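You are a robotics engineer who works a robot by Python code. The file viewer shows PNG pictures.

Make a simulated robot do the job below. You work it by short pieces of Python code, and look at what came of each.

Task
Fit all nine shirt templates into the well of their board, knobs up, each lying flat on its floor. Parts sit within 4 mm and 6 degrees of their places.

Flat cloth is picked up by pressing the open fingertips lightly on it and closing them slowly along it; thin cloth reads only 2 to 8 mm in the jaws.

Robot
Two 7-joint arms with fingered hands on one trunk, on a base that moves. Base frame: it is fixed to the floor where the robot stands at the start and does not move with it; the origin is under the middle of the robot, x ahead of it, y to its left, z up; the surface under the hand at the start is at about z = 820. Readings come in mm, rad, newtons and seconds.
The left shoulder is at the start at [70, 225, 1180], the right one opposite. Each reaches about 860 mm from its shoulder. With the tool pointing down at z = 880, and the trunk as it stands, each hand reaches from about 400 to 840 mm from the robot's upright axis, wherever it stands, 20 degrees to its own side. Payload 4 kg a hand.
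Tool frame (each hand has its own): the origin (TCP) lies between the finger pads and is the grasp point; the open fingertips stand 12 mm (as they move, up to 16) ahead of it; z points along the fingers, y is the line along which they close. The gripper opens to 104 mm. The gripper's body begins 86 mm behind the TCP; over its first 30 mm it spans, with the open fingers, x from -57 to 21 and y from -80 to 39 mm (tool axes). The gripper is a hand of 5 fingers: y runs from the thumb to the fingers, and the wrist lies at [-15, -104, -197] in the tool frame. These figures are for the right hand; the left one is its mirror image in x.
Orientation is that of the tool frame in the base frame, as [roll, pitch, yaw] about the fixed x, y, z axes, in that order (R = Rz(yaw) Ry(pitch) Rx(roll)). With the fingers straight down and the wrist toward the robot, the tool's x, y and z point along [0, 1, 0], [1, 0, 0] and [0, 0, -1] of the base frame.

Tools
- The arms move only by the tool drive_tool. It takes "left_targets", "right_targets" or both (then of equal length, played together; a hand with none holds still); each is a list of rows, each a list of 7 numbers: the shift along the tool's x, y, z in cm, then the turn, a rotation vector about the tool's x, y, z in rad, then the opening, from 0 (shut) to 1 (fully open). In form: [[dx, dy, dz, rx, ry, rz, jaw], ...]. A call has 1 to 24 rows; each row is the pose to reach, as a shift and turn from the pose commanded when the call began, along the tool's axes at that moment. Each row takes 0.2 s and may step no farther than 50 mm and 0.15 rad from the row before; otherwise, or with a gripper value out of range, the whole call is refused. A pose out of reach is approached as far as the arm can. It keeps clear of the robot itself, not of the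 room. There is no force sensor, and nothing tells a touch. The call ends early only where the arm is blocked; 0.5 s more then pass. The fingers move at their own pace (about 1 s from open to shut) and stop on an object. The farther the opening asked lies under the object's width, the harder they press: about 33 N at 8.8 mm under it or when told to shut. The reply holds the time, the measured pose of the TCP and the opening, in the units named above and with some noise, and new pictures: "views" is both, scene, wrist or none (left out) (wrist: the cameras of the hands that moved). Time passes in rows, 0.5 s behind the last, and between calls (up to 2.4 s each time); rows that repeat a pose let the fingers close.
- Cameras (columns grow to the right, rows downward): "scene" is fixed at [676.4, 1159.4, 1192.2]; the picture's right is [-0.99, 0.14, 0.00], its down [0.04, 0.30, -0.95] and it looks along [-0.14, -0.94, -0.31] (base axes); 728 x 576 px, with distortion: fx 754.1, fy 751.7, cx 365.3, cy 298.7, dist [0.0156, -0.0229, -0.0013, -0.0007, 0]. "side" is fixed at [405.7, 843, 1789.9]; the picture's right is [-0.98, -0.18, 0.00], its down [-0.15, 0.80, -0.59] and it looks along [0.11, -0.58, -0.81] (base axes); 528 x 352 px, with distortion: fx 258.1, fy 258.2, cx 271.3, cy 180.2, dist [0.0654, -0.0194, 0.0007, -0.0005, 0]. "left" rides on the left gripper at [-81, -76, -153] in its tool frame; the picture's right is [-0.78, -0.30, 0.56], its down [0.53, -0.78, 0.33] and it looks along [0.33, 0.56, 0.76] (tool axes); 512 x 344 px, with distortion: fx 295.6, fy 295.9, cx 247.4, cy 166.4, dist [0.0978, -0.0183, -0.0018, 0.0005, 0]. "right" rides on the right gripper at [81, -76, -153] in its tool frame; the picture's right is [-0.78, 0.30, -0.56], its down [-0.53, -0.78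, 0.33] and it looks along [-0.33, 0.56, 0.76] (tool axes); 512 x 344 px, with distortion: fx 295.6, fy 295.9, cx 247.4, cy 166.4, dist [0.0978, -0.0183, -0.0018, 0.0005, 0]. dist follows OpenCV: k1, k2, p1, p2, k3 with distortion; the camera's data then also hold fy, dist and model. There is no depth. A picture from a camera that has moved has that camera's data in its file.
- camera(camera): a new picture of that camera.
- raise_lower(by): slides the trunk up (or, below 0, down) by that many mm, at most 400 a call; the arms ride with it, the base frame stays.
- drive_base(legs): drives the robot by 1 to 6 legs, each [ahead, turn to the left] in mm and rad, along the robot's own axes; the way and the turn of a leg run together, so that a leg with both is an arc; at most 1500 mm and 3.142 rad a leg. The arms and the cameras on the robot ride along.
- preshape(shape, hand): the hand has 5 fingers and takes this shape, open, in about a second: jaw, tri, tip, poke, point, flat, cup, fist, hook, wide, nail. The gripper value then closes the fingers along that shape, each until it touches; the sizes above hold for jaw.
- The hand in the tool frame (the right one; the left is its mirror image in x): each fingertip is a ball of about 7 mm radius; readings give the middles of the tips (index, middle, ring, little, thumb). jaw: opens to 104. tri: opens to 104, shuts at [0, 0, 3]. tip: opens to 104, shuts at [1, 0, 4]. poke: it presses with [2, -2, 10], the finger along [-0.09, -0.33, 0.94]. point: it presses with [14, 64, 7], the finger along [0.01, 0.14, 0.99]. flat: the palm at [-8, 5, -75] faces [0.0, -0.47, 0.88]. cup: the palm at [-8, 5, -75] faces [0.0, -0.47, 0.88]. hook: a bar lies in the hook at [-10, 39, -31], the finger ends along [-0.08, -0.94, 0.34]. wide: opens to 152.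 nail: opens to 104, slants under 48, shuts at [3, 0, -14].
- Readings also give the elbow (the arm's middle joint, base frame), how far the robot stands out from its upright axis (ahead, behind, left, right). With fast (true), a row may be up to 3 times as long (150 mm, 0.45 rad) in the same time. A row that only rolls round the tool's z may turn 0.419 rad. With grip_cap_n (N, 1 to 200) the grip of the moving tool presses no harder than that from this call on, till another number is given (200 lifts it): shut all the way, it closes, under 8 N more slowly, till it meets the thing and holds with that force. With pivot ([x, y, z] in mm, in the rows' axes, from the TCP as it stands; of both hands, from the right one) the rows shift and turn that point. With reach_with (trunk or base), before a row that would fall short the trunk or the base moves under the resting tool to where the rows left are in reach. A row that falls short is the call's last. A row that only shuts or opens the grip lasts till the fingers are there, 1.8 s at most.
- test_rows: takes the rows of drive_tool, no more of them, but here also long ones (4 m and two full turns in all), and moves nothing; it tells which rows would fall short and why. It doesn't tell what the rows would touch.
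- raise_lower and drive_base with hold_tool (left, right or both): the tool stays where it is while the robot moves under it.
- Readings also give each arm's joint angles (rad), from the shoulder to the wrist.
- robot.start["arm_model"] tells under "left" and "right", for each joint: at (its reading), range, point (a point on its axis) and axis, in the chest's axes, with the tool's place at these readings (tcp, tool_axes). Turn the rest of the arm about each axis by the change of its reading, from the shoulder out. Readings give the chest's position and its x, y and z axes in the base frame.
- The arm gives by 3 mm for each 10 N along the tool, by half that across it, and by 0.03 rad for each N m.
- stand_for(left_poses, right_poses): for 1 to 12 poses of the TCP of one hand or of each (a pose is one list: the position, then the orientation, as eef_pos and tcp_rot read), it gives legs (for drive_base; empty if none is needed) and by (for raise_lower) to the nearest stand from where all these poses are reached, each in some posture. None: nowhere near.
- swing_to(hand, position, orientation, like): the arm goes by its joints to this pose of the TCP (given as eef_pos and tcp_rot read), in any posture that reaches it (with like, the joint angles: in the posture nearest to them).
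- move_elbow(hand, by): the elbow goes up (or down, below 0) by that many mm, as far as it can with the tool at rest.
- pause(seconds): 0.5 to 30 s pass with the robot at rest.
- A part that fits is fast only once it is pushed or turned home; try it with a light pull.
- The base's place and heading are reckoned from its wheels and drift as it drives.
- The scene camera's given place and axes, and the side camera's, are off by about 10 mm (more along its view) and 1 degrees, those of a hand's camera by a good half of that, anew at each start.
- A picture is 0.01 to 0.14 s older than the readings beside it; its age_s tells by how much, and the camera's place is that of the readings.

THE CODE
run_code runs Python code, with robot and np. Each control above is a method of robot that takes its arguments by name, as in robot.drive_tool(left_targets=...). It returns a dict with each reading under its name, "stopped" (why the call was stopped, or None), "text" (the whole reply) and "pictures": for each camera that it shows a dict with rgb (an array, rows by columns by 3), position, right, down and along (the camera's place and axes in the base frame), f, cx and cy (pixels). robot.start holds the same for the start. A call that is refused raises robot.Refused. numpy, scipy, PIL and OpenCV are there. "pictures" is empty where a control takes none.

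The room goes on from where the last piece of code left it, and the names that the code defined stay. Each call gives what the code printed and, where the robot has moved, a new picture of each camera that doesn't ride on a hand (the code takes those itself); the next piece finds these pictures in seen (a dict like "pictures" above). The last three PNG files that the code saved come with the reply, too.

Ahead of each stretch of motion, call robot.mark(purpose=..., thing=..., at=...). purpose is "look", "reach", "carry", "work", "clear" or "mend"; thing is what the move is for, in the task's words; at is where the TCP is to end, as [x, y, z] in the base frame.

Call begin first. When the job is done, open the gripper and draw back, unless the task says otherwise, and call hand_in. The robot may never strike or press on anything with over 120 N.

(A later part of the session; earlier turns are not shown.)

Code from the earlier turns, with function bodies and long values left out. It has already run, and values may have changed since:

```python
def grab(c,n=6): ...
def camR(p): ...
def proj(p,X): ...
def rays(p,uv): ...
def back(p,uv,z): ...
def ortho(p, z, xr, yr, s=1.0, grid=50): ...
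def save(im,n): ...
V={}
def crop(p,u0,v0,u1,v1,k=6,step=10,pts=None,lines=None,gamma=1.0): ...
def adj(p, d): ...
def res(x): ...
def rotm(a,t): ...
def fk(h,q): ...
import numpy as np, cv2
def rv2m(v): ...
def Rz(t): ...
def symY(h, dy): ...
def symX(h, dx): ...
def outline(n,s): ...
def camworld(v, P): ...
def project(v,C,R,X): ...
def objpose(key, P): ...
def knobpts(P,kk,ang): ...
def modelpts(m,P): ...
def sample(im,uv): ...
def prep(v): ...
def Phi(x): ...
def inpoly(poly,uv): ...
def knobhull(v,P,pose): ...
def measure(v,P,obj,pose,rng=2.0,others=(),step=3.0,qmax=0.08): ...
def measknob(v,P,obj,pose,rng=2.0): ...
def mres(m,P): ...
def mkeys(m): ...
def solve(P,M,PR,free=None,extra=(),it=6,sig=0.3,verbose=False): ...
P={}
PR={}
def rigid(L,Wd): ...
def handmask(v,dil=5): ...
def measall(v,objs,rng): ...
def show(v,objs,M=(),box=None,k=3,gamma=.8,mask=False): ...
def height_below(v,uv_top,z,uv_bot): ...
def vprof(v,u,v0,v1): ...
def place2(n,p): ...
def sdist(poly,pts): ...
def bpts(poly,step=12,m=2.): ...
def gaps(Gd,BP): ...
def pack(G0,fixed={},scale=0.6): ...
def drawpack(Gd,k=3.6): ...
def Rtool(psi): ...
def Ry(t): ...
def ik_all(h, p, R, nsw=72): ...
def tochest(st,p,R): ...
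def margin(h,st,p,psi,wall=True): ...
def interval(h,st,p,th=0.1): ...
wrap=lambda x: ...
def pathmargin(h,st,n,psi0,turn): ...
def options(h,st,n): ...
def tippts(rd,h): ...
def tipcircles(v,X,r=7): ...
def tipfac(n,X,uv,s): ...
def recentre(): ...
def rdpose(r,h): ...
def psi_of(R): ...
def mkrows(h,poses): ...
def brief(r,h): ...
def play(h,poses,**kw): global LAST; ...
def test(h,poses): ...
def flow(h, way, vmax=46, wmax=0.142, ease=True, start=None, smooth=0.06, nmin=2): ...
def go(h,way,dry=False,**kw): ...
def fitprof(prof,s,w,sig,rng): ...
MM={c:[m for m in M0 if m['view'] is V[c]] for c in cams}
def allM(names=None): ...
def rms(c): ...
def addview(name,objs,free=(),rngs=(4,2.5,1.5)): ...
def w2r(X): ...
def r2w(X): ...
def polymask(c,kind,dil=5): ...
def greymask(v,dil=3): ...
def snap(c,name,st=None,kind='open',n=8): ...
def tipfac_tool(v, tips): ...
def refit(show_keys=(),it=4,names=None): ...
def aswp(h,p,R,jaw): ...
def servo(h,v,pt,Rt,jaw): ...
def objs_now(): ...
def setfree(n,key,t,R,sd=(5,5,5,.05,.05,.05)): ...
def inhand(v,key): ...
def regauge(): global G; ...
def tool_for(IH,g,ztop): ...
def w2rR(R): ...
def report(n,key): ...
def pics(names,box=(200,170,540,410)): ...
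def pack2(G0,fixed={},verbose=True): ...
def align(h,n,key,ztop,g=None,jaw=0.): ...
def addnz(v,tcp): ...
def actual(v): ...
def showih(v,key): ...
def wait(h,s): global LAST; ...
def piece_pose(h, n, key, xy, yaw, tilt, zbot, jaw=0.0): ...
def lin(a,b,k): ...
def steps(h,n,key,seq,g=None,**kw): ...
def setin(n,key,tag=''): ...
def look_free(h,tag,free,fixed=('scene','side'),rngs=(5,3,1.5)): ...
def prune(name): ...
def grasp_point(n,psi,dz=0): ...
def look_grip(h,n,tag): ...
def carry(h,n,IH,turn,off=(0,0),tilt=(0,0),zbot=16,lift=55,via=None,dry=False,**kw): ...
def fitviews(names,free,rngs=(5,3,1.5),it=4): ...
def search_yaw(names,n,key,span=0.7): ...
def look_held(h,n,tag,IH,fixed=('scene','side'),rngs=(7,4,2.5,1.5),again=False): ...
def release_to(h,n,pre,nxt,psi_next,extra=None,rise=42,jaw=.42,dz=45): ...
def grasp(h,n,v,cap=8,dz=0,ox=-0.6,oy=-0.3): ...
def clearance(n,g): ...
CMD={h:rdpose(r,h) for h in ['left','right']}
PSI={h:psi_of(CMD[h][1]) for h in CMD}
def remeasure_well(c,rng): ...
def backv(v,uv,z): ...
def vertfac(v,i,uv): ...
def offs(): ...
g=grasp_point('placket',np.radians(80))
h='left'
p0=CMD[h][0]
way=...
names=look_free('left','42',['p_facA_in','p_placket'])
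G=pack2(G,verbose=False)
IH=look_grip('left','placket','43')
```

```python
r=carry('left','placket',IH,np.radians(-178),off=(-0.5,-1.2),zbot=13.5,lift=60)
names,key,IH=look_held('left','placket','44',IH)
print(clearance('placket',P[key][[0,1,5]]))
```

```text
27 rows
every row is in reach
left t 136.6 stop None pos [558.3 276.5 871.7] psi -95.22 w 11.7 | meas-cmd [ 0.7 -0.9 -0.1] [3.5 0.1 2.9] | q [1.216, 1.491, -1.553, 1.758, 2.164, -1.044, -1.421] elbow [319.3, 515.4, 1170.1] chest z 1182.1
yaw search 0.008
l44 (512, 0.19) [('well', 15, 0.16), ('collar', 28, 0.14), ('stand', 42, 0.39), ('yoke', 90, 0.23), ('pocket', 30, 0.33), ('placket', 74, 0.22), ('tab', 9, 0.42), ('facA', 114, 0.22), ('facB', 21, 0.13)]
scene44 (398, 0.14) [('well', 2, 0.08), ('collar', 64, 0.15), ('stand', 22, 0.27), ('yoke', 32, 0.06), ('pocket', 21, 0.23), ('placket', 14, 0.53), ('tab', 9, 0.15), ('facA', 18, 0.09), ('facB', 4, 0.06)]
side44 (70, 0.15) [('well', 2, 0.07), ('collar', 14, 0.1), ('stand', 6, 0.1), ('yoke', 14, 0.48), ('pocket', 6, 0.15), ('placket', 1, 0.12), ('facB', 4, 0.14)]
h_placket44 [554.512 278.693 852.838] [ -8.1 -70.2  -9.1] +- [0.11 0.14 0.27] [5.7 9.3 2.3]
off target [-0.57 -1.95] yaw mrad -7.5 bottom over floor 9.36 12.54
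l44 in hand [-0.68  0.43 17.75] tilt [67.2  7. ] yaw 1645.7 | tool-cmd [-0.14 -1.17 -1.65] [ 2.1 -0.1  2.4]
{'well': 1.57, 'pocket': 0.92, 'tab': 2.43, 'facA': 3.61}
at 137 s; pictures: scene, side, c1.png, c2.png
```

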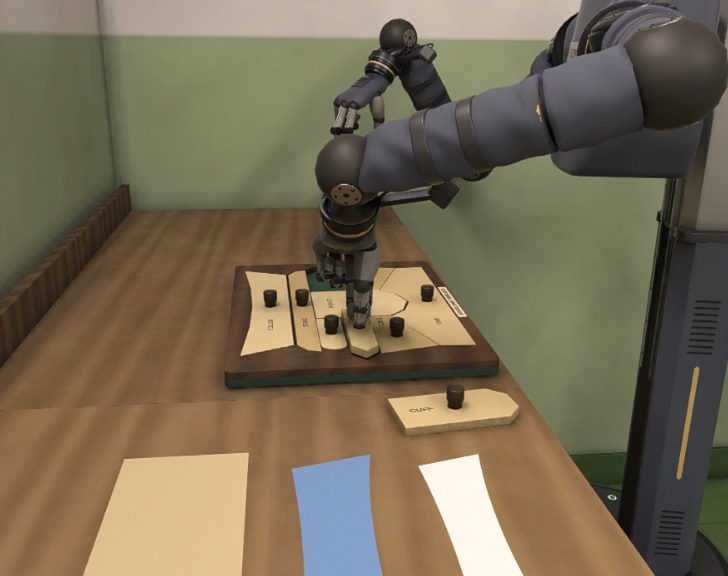

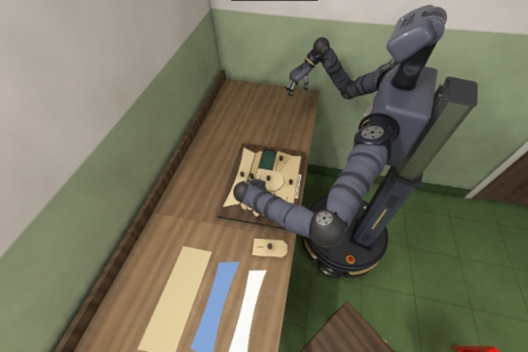

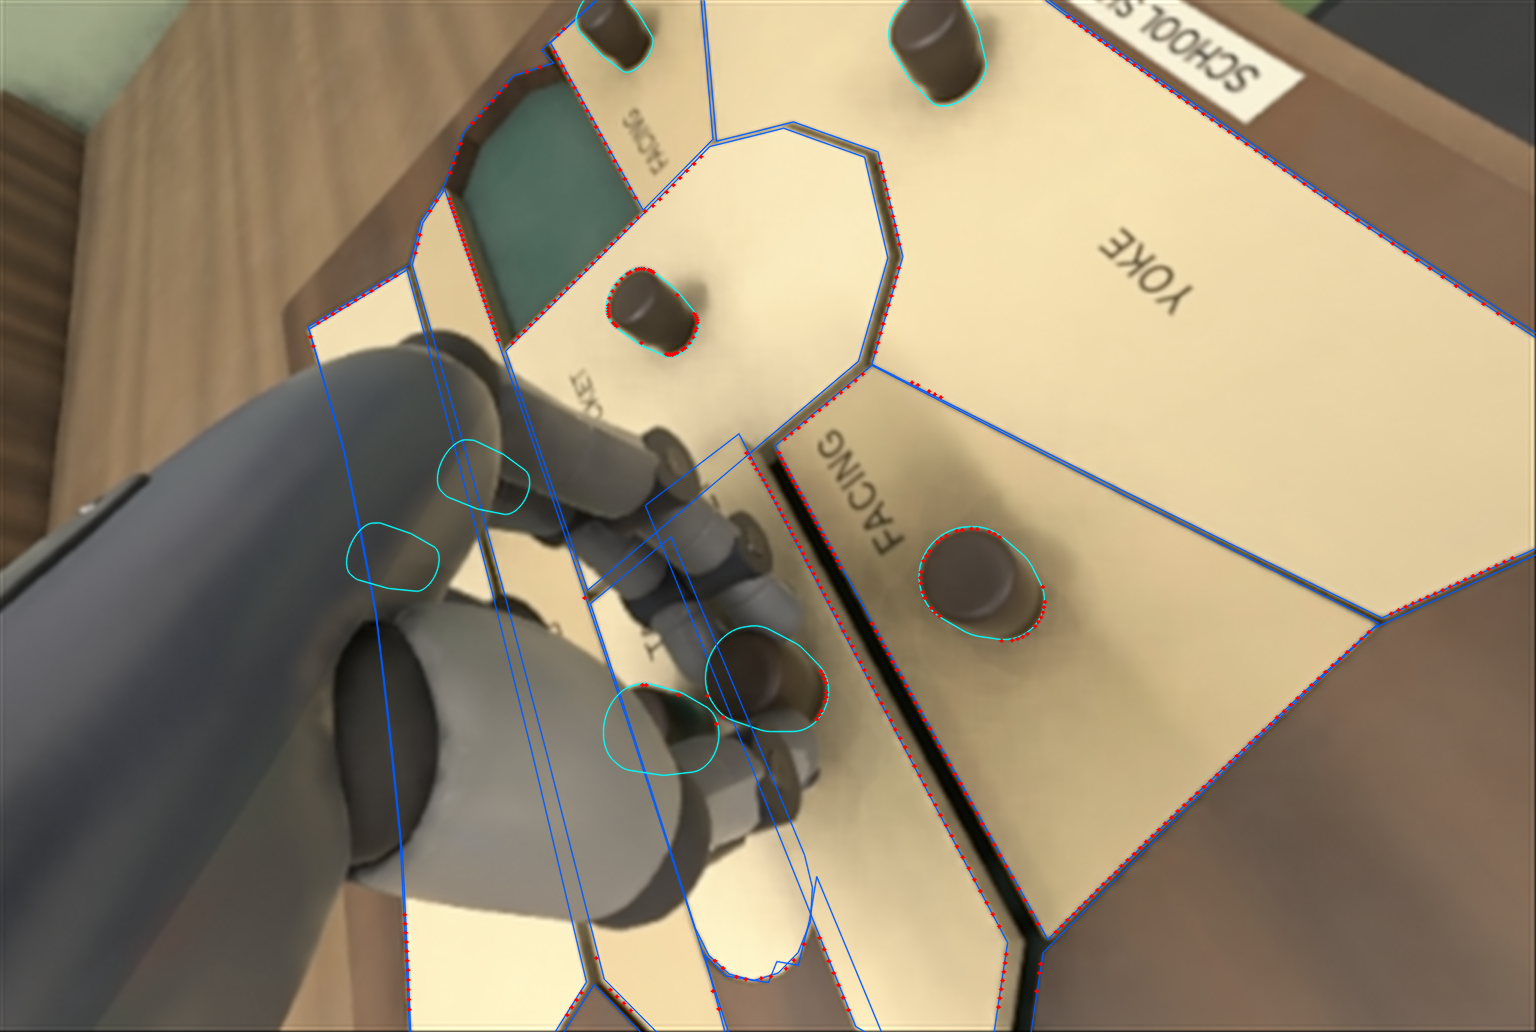

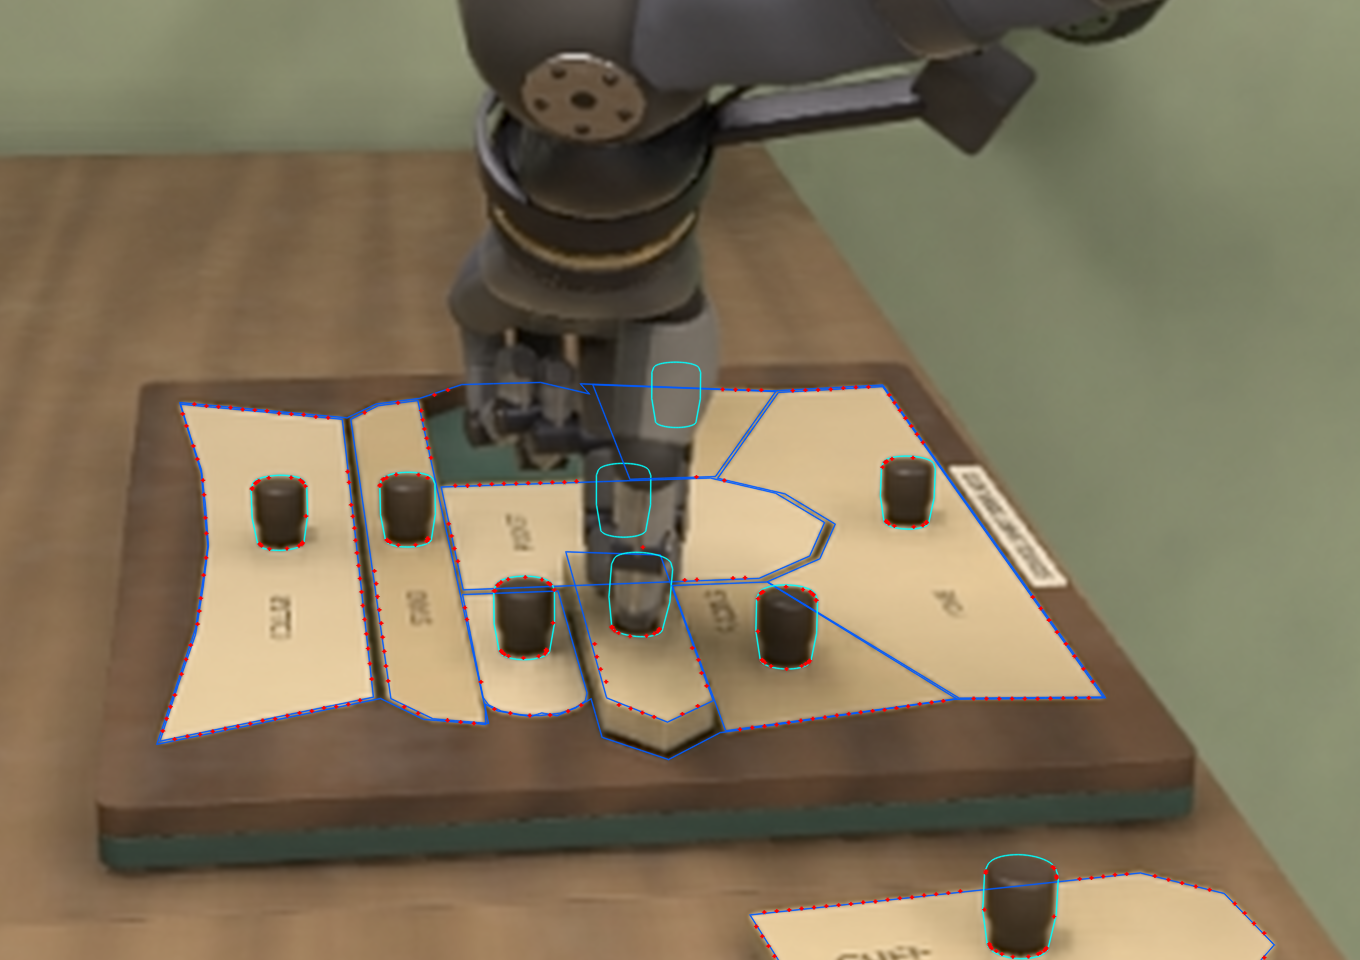

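```python
save(np.hstack([crop(V['scene44'],325,295,395,370,11,0,gamma=.8),show(V['scene44'],objs_now(),MM['scene44'],(325,295,395,370),k=11)]),'c1.png')
save(np.hstack([crop(V['l44'],200,120,380,344,4.2,0,gamma=.8),show(V['l44'],objs_now(),MM['l44'],(200,120,380,344),k=4.2)]),'c2.png')
```

```text
at 137 s; pictures: c1.png, c2.png
```

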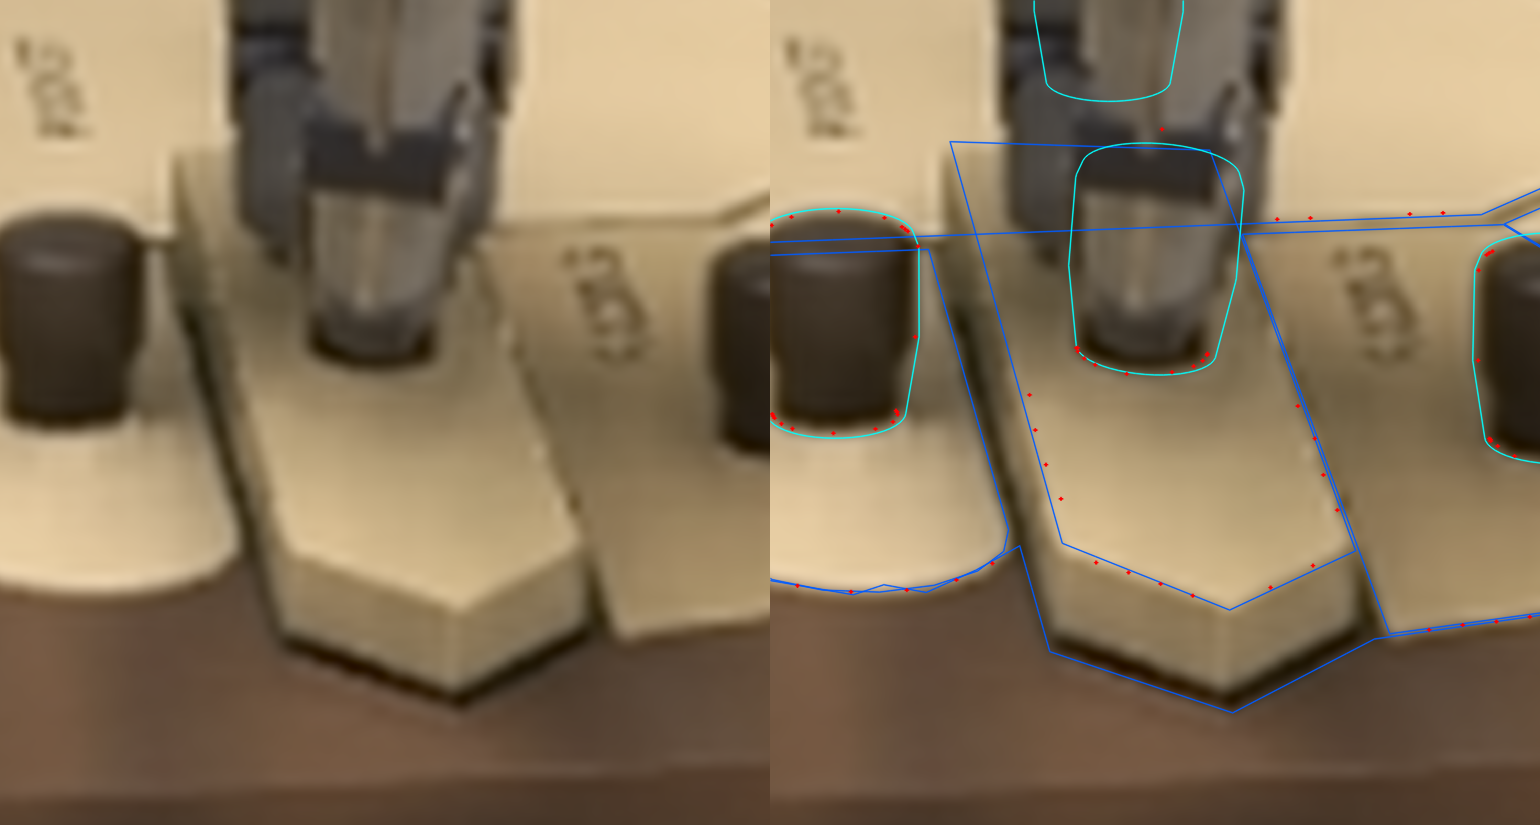

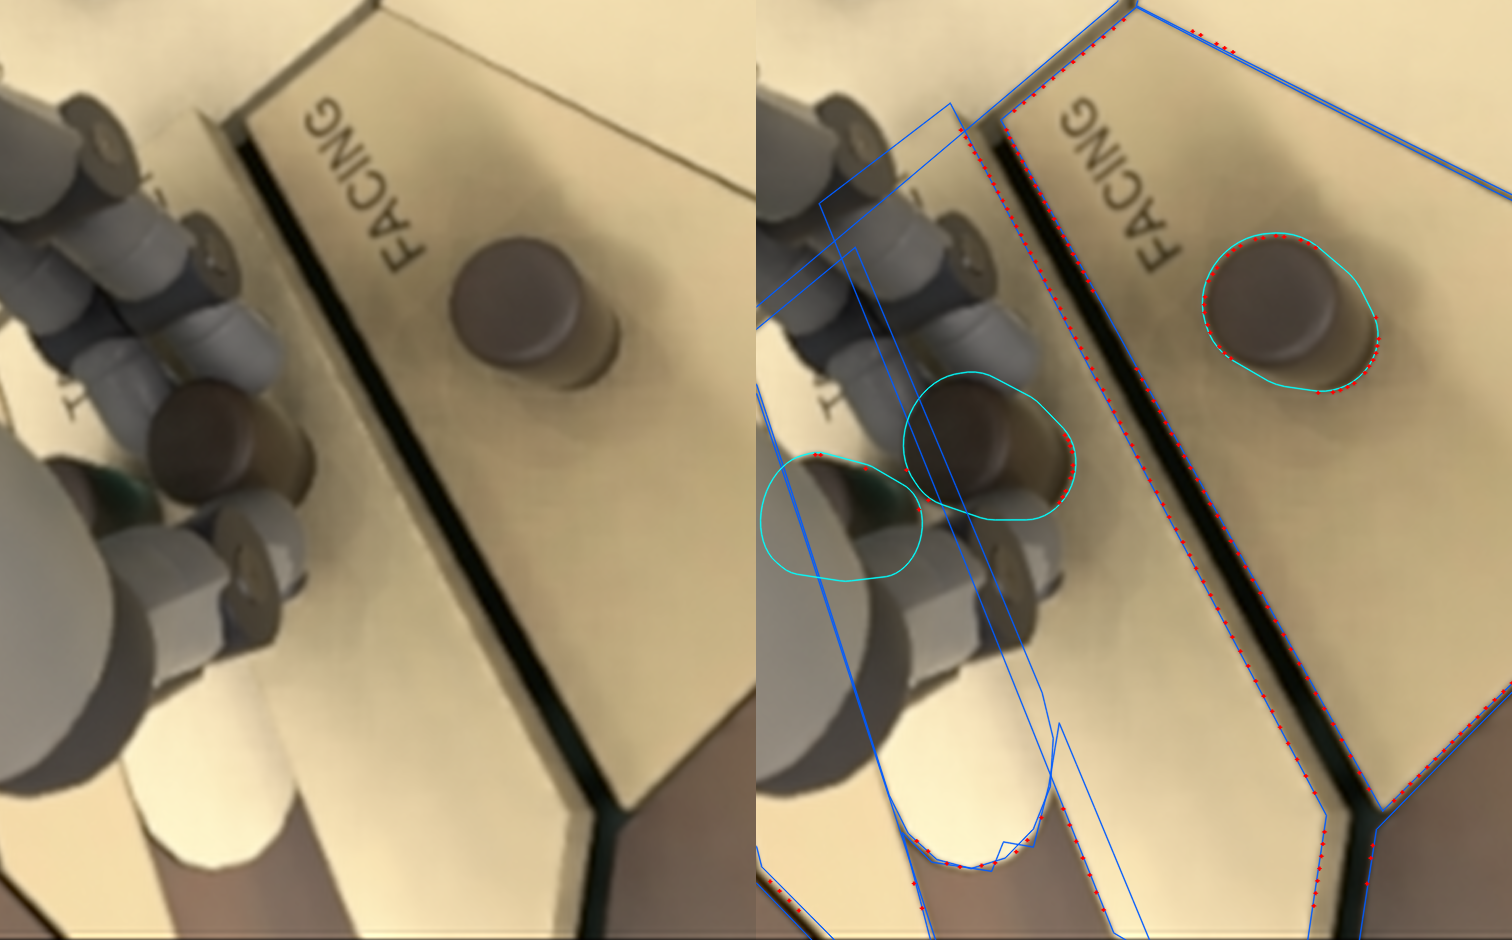

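```python
IH43=inhand(V['l43'],'h_placket43')
def refit_held(h,n,tag,IH0,tsd=.008,extra=(),fixed=('scene','side'),rngs=(3,2,1.5)):
    names=[h[0]+tag]+[c+tag for c in fixed]; key='h_'+n+tag; v=V[names[0]]; pa,Ra=actual(v); yaw=P[key][5]
    setfree(n,key,pa+Ra@IH0[0],Ra@IH0[1],sd=(3,3,2,tsd,tsd,.1)); P[key][5]=yaw; PR[key]=(P[key].copy(),PR[key][1])
    fitviews(names,[key,*extra],rngs); report(n,key); ih=showih(v,key); pics(names)
    for c in names: prune(c)
    return names,key,ih
names,key,IH=refit_held('left','placket','44',IH43,tsd=.004,extra=['p_facA_in'])
print(clearance('placket',P[key][[0,1,5]])); offs()
save(np.hstack([crop(V['scene44'],325,295,395,370,11,0,gamma=.8),show(V['scene44'],objs_now(),MM['scene44'],(325,295,395,370),k=11)]),'c1.png')
save(np.hstack([crop(V['l44'],200,120,380,344,4.2,0,gamma=.8),show(V['l44'],objs_now(),MM['l44'],(200,120,380,344),k=4.2)]),'c2.png')
```

```text
l44 (516, 0.17) [('well', 16, 0.2), ('collar', 28, 0.14), ('stand', 43, 0.44), ('yoke', 90, 0.17), ('pocket', 30, 0.32), ('placket', 74, 0.27), ('tab', 9, 0.46), ('facA', 114, 0.23), ('facB', 21, 0.15)]
scene44 (401, 0.14) [('well', 2, 0.08), ('collar', 64, 0.15), ('stand', 22, 0.27), ('yoke', 32, 0.06), ('pocket', 21, 0.23), ('placket', 15, 0.56), ('tab', 9, 0.15), ('facA', 18, 0.11), ('facB', 4, 0.06)]
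side44 (70, 0.15) [('well', 2, 0.07), ('collar', 14, 0.1), ('stand', 6, 0.1), ('yoke', 14, 0.48), ('pocket', 6, 0.15), ('placket', 1, 0.11), ('facB', 4, 0.14)]
h_placket44 [554.766 278.727 852.584] [ 3.3 -5.9 -5.8] +- [0.09 0.15 0.2 ] [3.1 3.7 1.9]
p_facA_in [507.961 284.181  -0.002] [] +- [0.06 0.06 0.  ] []
off target [-0.31 -1.91] yaw mrad -4.2 bottom over floor 10.34 10.95
l44 in hand [-0.52  0.46 18.07] tilt [ 3.1 13. ] yaw 1649.7 | tool-cmd [-0.03 -1.1  -1.59] [2.1 0.8 2.1]
{'well': 1.51, 'pocket': 1.01, 'tab': 2.26, 'facA': 3.47}
collar [ 1.21 -0.05] 0.9
stand [-0.92  1.15] 6.8
yoke [-1.    0.76] -0.4
pocket [-0.06 -1.15] 2.9
tab [-0.02  1.48] -0.0
facA [-2.09  0.63] -8.7
facB [-2.37 -0.6 ] -0.8
at 137 s; pictures: c1.png, c2.png
```

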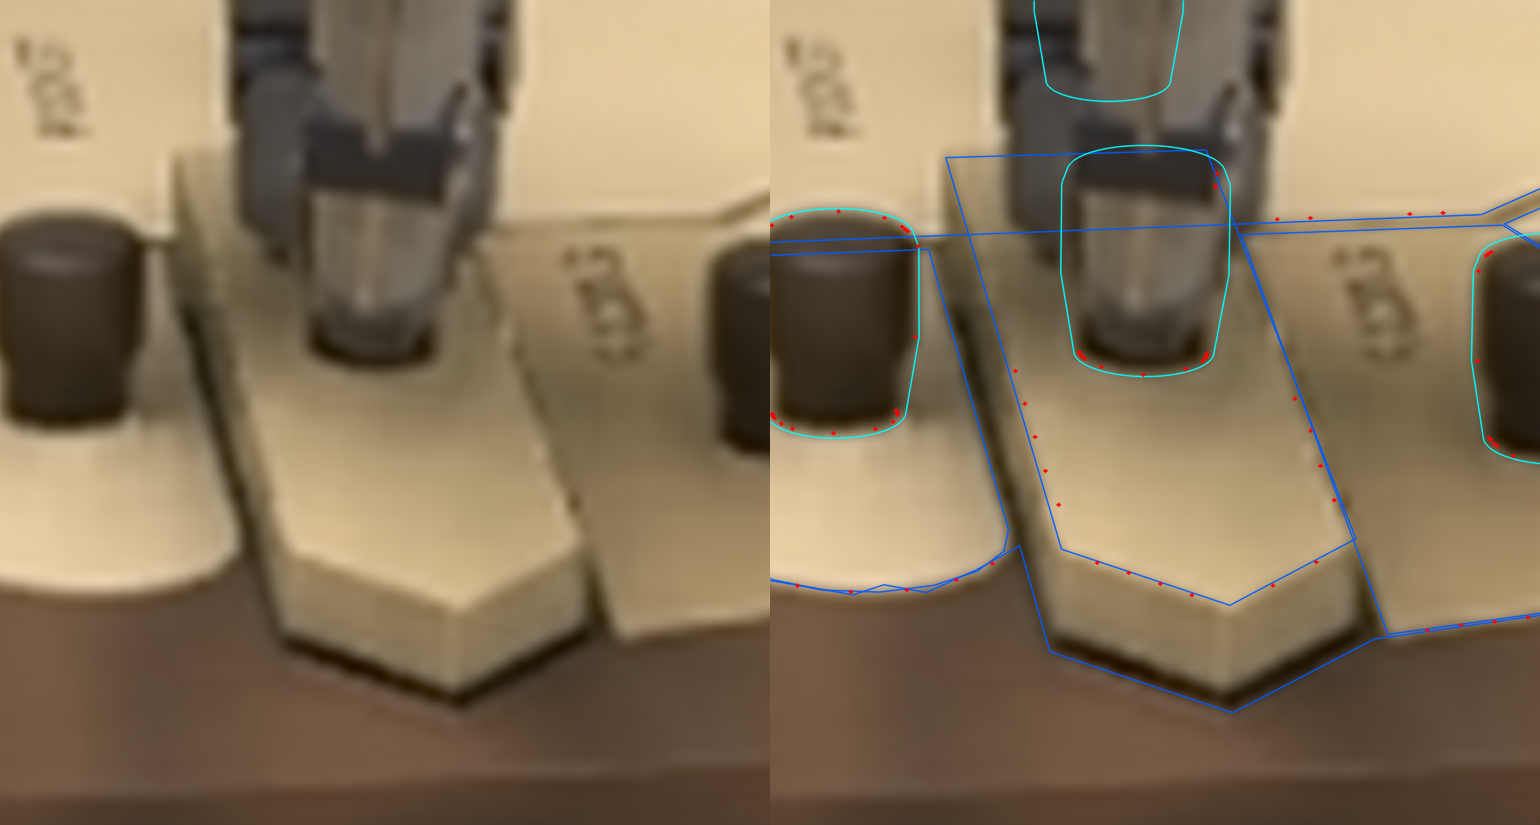

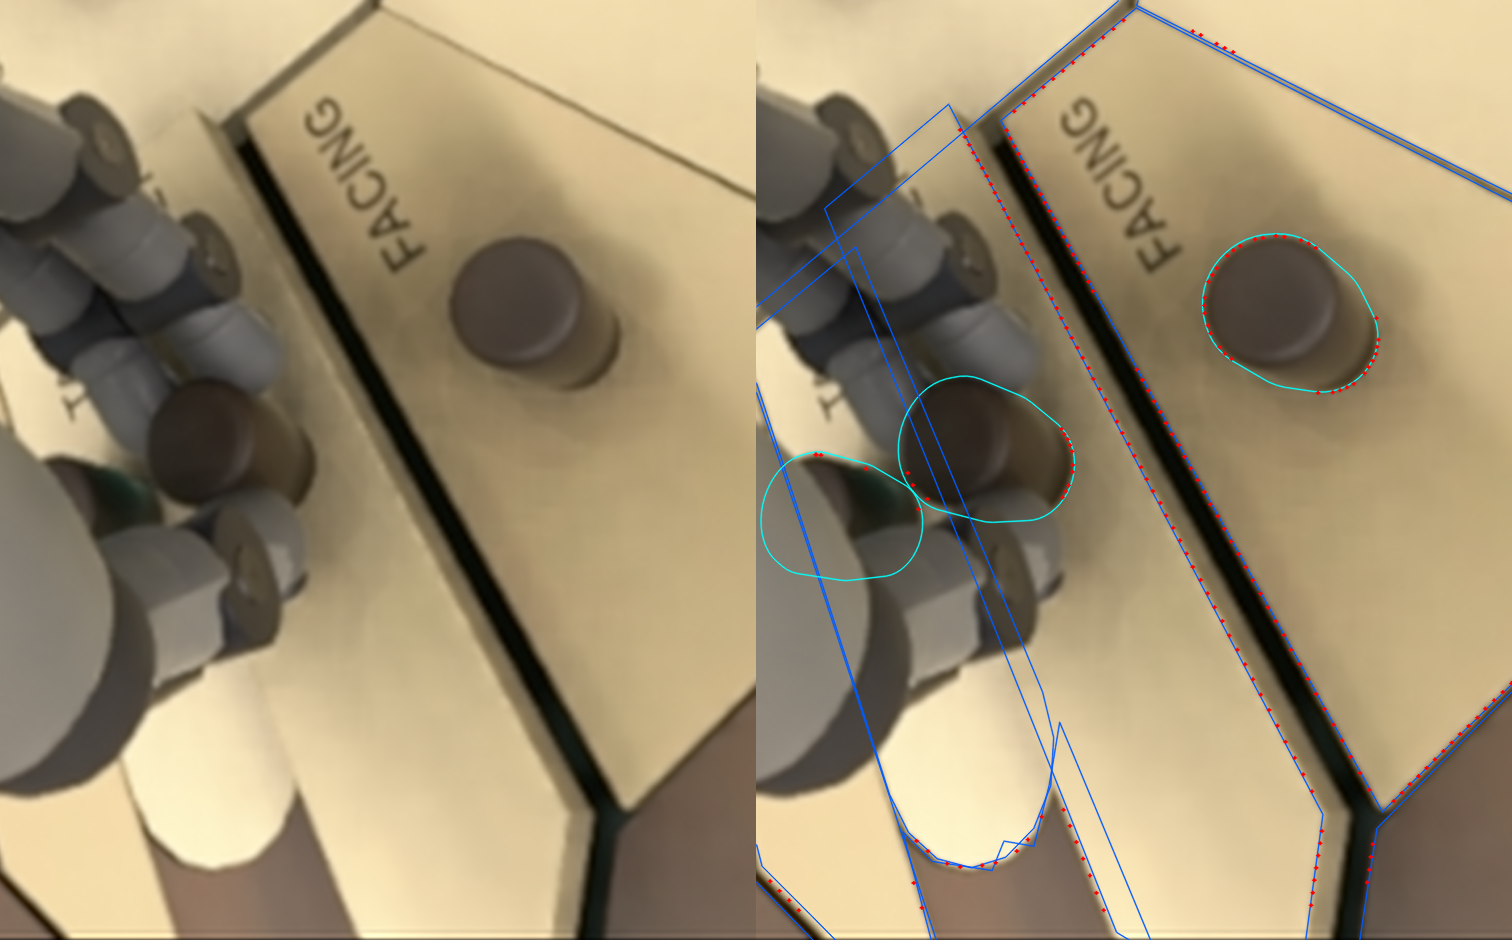

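```python
steps('left','placket','h_placket44',[((-0.5,-1.8),(-0.022,-0.002),8.2,2),((-0.5,-0.6),(-0.016,0.0),5.0,2),((-0.3,-0.4),(0,0.003),-0.2,2)])
for c in('l44','scene44','side44'): MM.pop(c,None)
names,key,IH2=look_held('left','placket','45',IH)
print(clearance('placket',P[key][[0,1,5]]))
save(crop(V['scene45'],315,295,405,370,12,0,gamma=.8),'c3.png')
```

```text
every row is in reach
left t 138.1 stop None pos [557.9 279.  860.8] psi -95.26 w 11.3 | meas-cmd [ 0.1  0.  -0.1] [-2.1  4.  -2.3] | q [1.194, 1.477, -1.56, 1.73, 2.185, -1.035, -1.452] elbow [324.2, 511.4, 1164.2] chest z 1182.2
yaw search 0.056
l45 (496, 0.25) [('well', 13, 0.08), ('collar', 31, 0.1), ('stand', 40, 0.41), ('yoke', 82, 0.08), ('pocket', 32, 0.23), ('placket', 44, 0.4), ('tab', 12, 0.41), ('facA', 123, 0.29), ('facB', 20, 0.13)]
scene45 (396, 0.15) [('well', 2, 0.08), ('collar', 64, 0.15), ('stand', 22, 0.27), ('yoke', 32, 0.09), ('pocket', 13, 0.3), ('placket', 10, 0.23), ('tab', 12, 0.22), ('facA', 21, 0.16), ('facB', 5, 0.08)]
side45 (72, 0.15) [('well', 2, 0.05), ('collar', 15, 0.12), ('stand', 6, 0.11), ('yoke', 15, 0.53), ('pocket', 7, 0.28), ('facB', 4, 0.14)]
h_placket45 [555.725 279.749 841.781] [  7.5 -31.2  26.4] +- [0.11 0.14 0.25] [5.4 6.6 2.2]
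off target [ 0.64 -0.89] yaw mrad 28.0 bottom over floor -1.1 0.75
l45 in hand [ 0.52  0.92 18.73] tilt [39.1 28.8] yaw 1680.1 | tool-cmd [-0.02 -0.94 -0.88] [-3.1  3.9 -1.2]
{'well': 0.7, 'pocket': 1.79, 'tab': -0.59, 'facA': 2.55}
at 138 s; pictures: scene, side, c1.png, c2.png, c3.png
```

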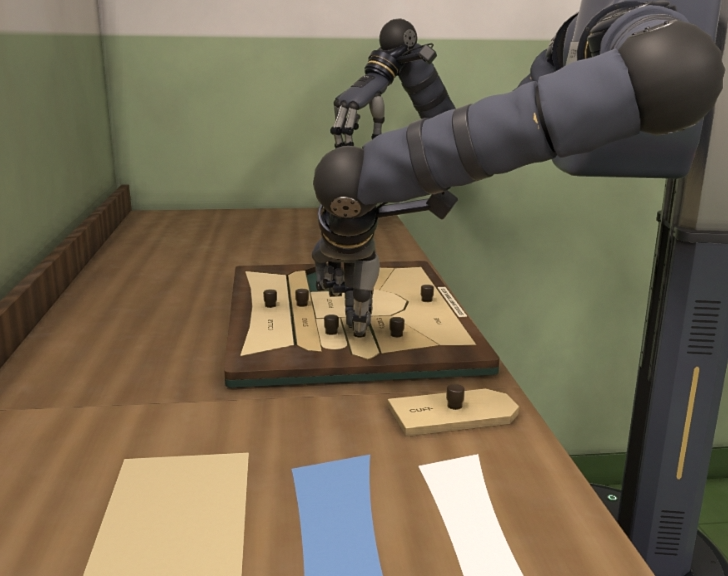

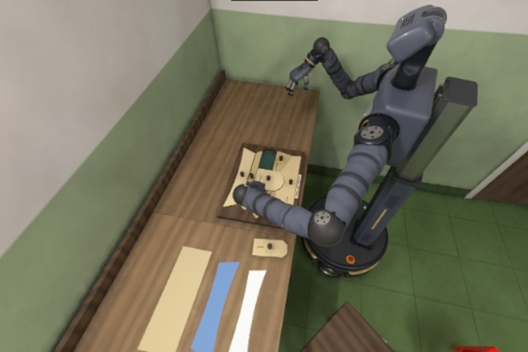

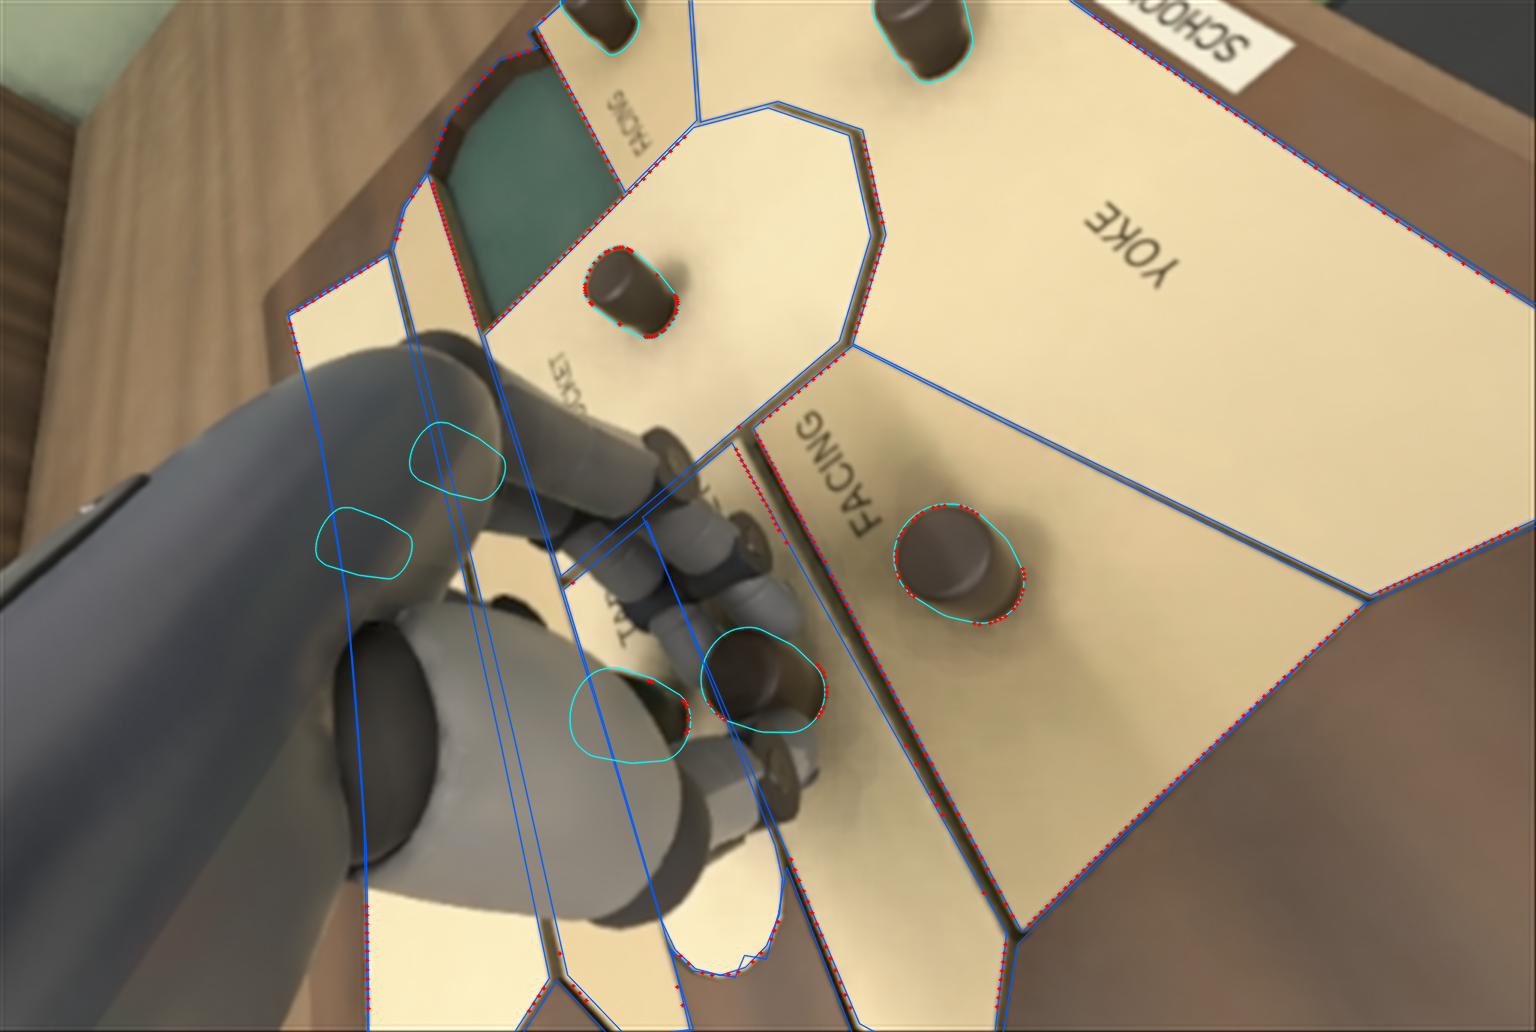

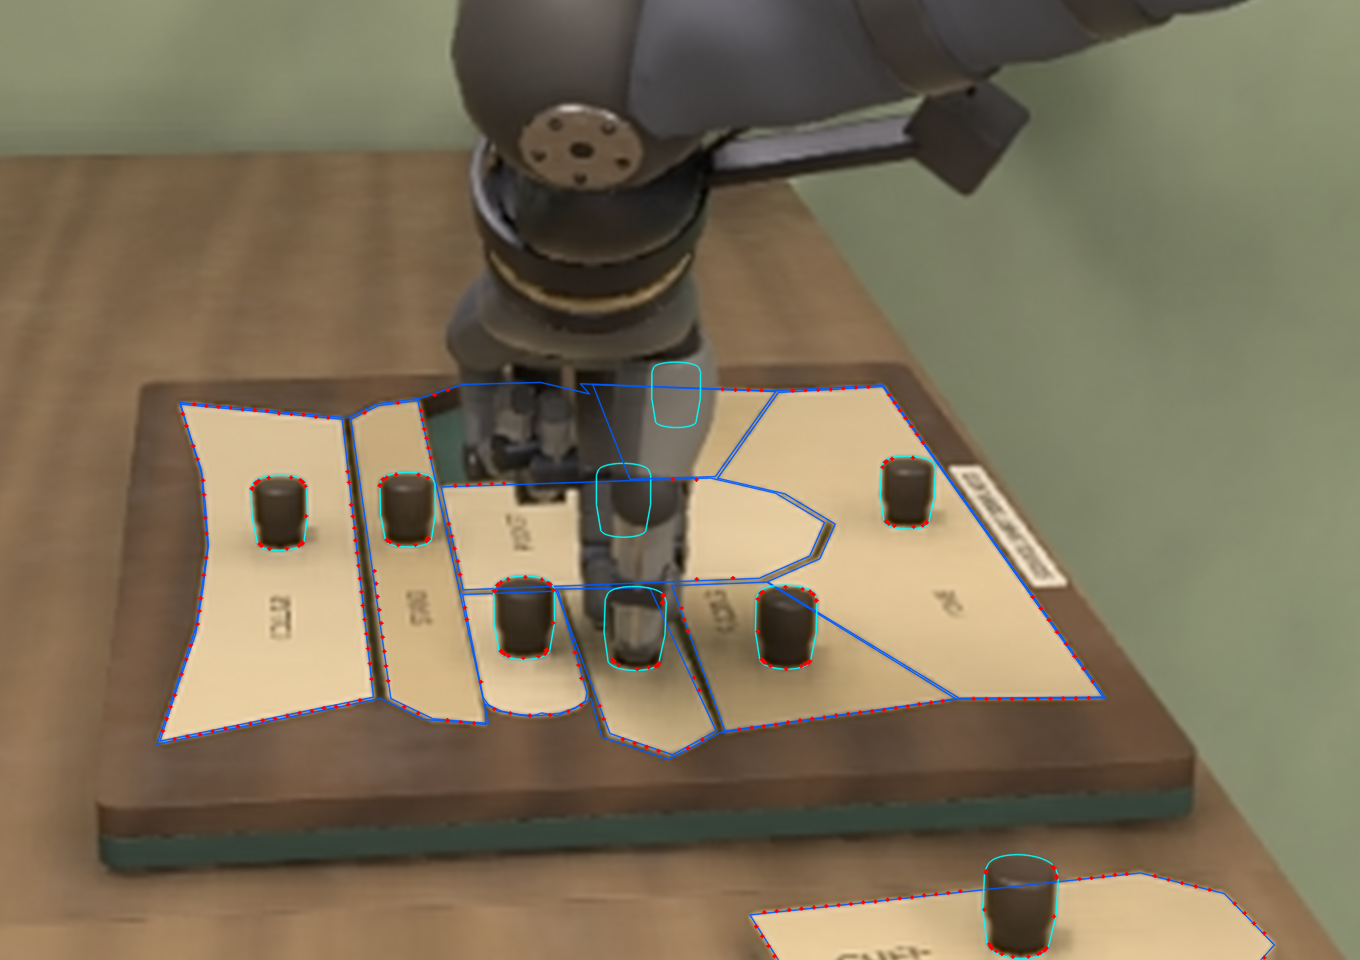

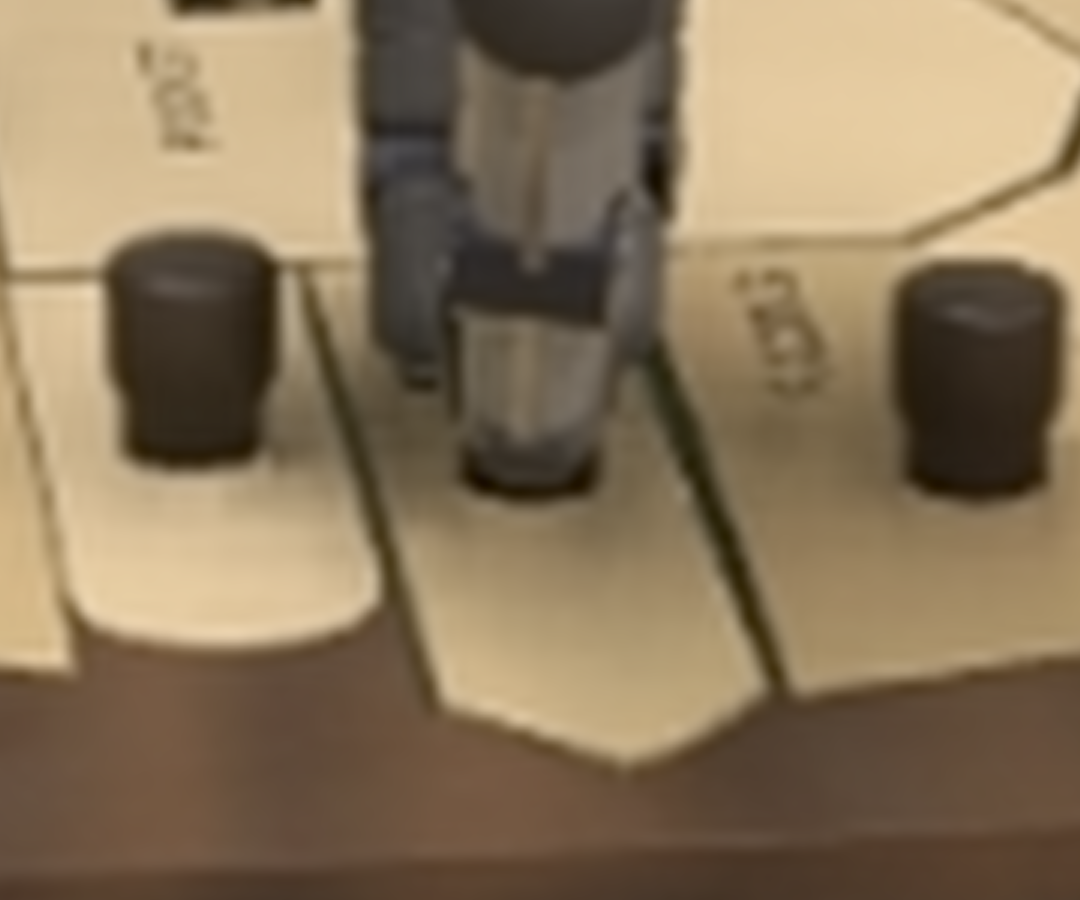

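```python
for c in('l45','scene45','side45'): MM.pop(c,None)
h='left'; p0=CMD[h][0]; g=grasp_point('cuff',np.radians(-110)); tg=w2r(np.r_[G['cuff'][:2],0])[:2]
way=[(p0+[0,0,40],PSI[h],.4),(g+[0,0,45],np.radians(-110),.4),(g,np.radians(-110),.4),(g+[0,0,55],np.radians(-108),.4),(np.r_[tg,915],np.radians(-28),.4),(np.r_[tg,858],np.radians(-27),.4)]
poses,_=flow(h,way); ok=test(h,poses)
if ok:
    r=release_to('left','placket',[], 'cuff', np.radians(-110))
    setin('placket','h_placket45'); P['p_placket_in'][2]=0.01
    names=look_free('left','46',['p_placket_in','p_cuff','p_tab_in','p_facA_in'])
    pics(names); offs()
```

```text
every row is in reach
left t 139.6 stop None pos [558.1 279.2 860.9] psi -95.15 w 29.6 | meas-cmd [ 0.3  0.2 -0. ] [-2.2  3.  -0.3] | q [1.194, 1.477, -1.56, 1.728, 2.185, -1.035, -1.452] elbow [324.2, 511.4, 1164.2] chest z 1182.1
6 rows
every row is in reach
left t 142.2 stop None pos [481.2 458.4 894.7] psi -110.0 w 41.6 | meas-cmd [ 1.  -1.1  1.9] [ 0.8 -2.4  0.1] | q [1.222, 1.759, -1.588, 1.536, 2.258, -1.473, -2.046] elbow [237.8, 537.8, 1198.5] chest z 1182.3
l46 (314, 0.11) [('well', 7, 0.14), ('collar', 10, 0.07), ('stand', 13, 0.21), ('yoke', 47, 0.22), ('pocket', 5, 0.35), ('cuff', 121, 0.09), ('facA', 4, 0.07), ('facB', 16, 0.12)]
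scene46 (425, 0.14) [('well', 9, 0.08), ('collar', 64, 0.14), ('stand', 22, 0.27), ('yoke', 6, 0.38), ('pocket', 20, 0.15), ('placket', 16, 0.18), ('tab', 10, 0.16), ('facA', 20, 0.08), ('facB', 11, 0.08)]
side46 (70, 0.17) [('well', 2, 0.08), ('collar', 16, 0.1), ('stand', 6, 0.1), ('yoke', 21, 0.39), ('pocket', 9, 0.25), ('placket', 2, 0.39), ('tab', 1, 0.43), ('facA', 4, 0.09), ('facB', 4, 0.14)]
p_placket_in [555.005 280.218   0.006] [] +- [0.16 0.4  0.01] []
p_cuff [476.694 462.084  -1.456] [] +- [0.09 0.11 0.  ] []
p_tab_in [588.966 266.794  -0.002] [] +- [0.16 0.39 0.01] []
p_facA_in [507.774 284.044  -0.001] [] +- [0.19 0.26 0.01] []
collar [ 1.21 -0.05] 0.9
stand [-0.92  1.15] 6.8
yoke [-1.    0.76] -0.4
pocket [-0.06 -1.15] 2.9
placket [-0.08 -0.42] 7.2
tab [-0.09  1.33] 1.6
facA [-2.27  0.49] -7.8
facB [-2.37 -0.6 ] -0.8
at 142 s; pictures: scene, side, c1.png, c2.png
```

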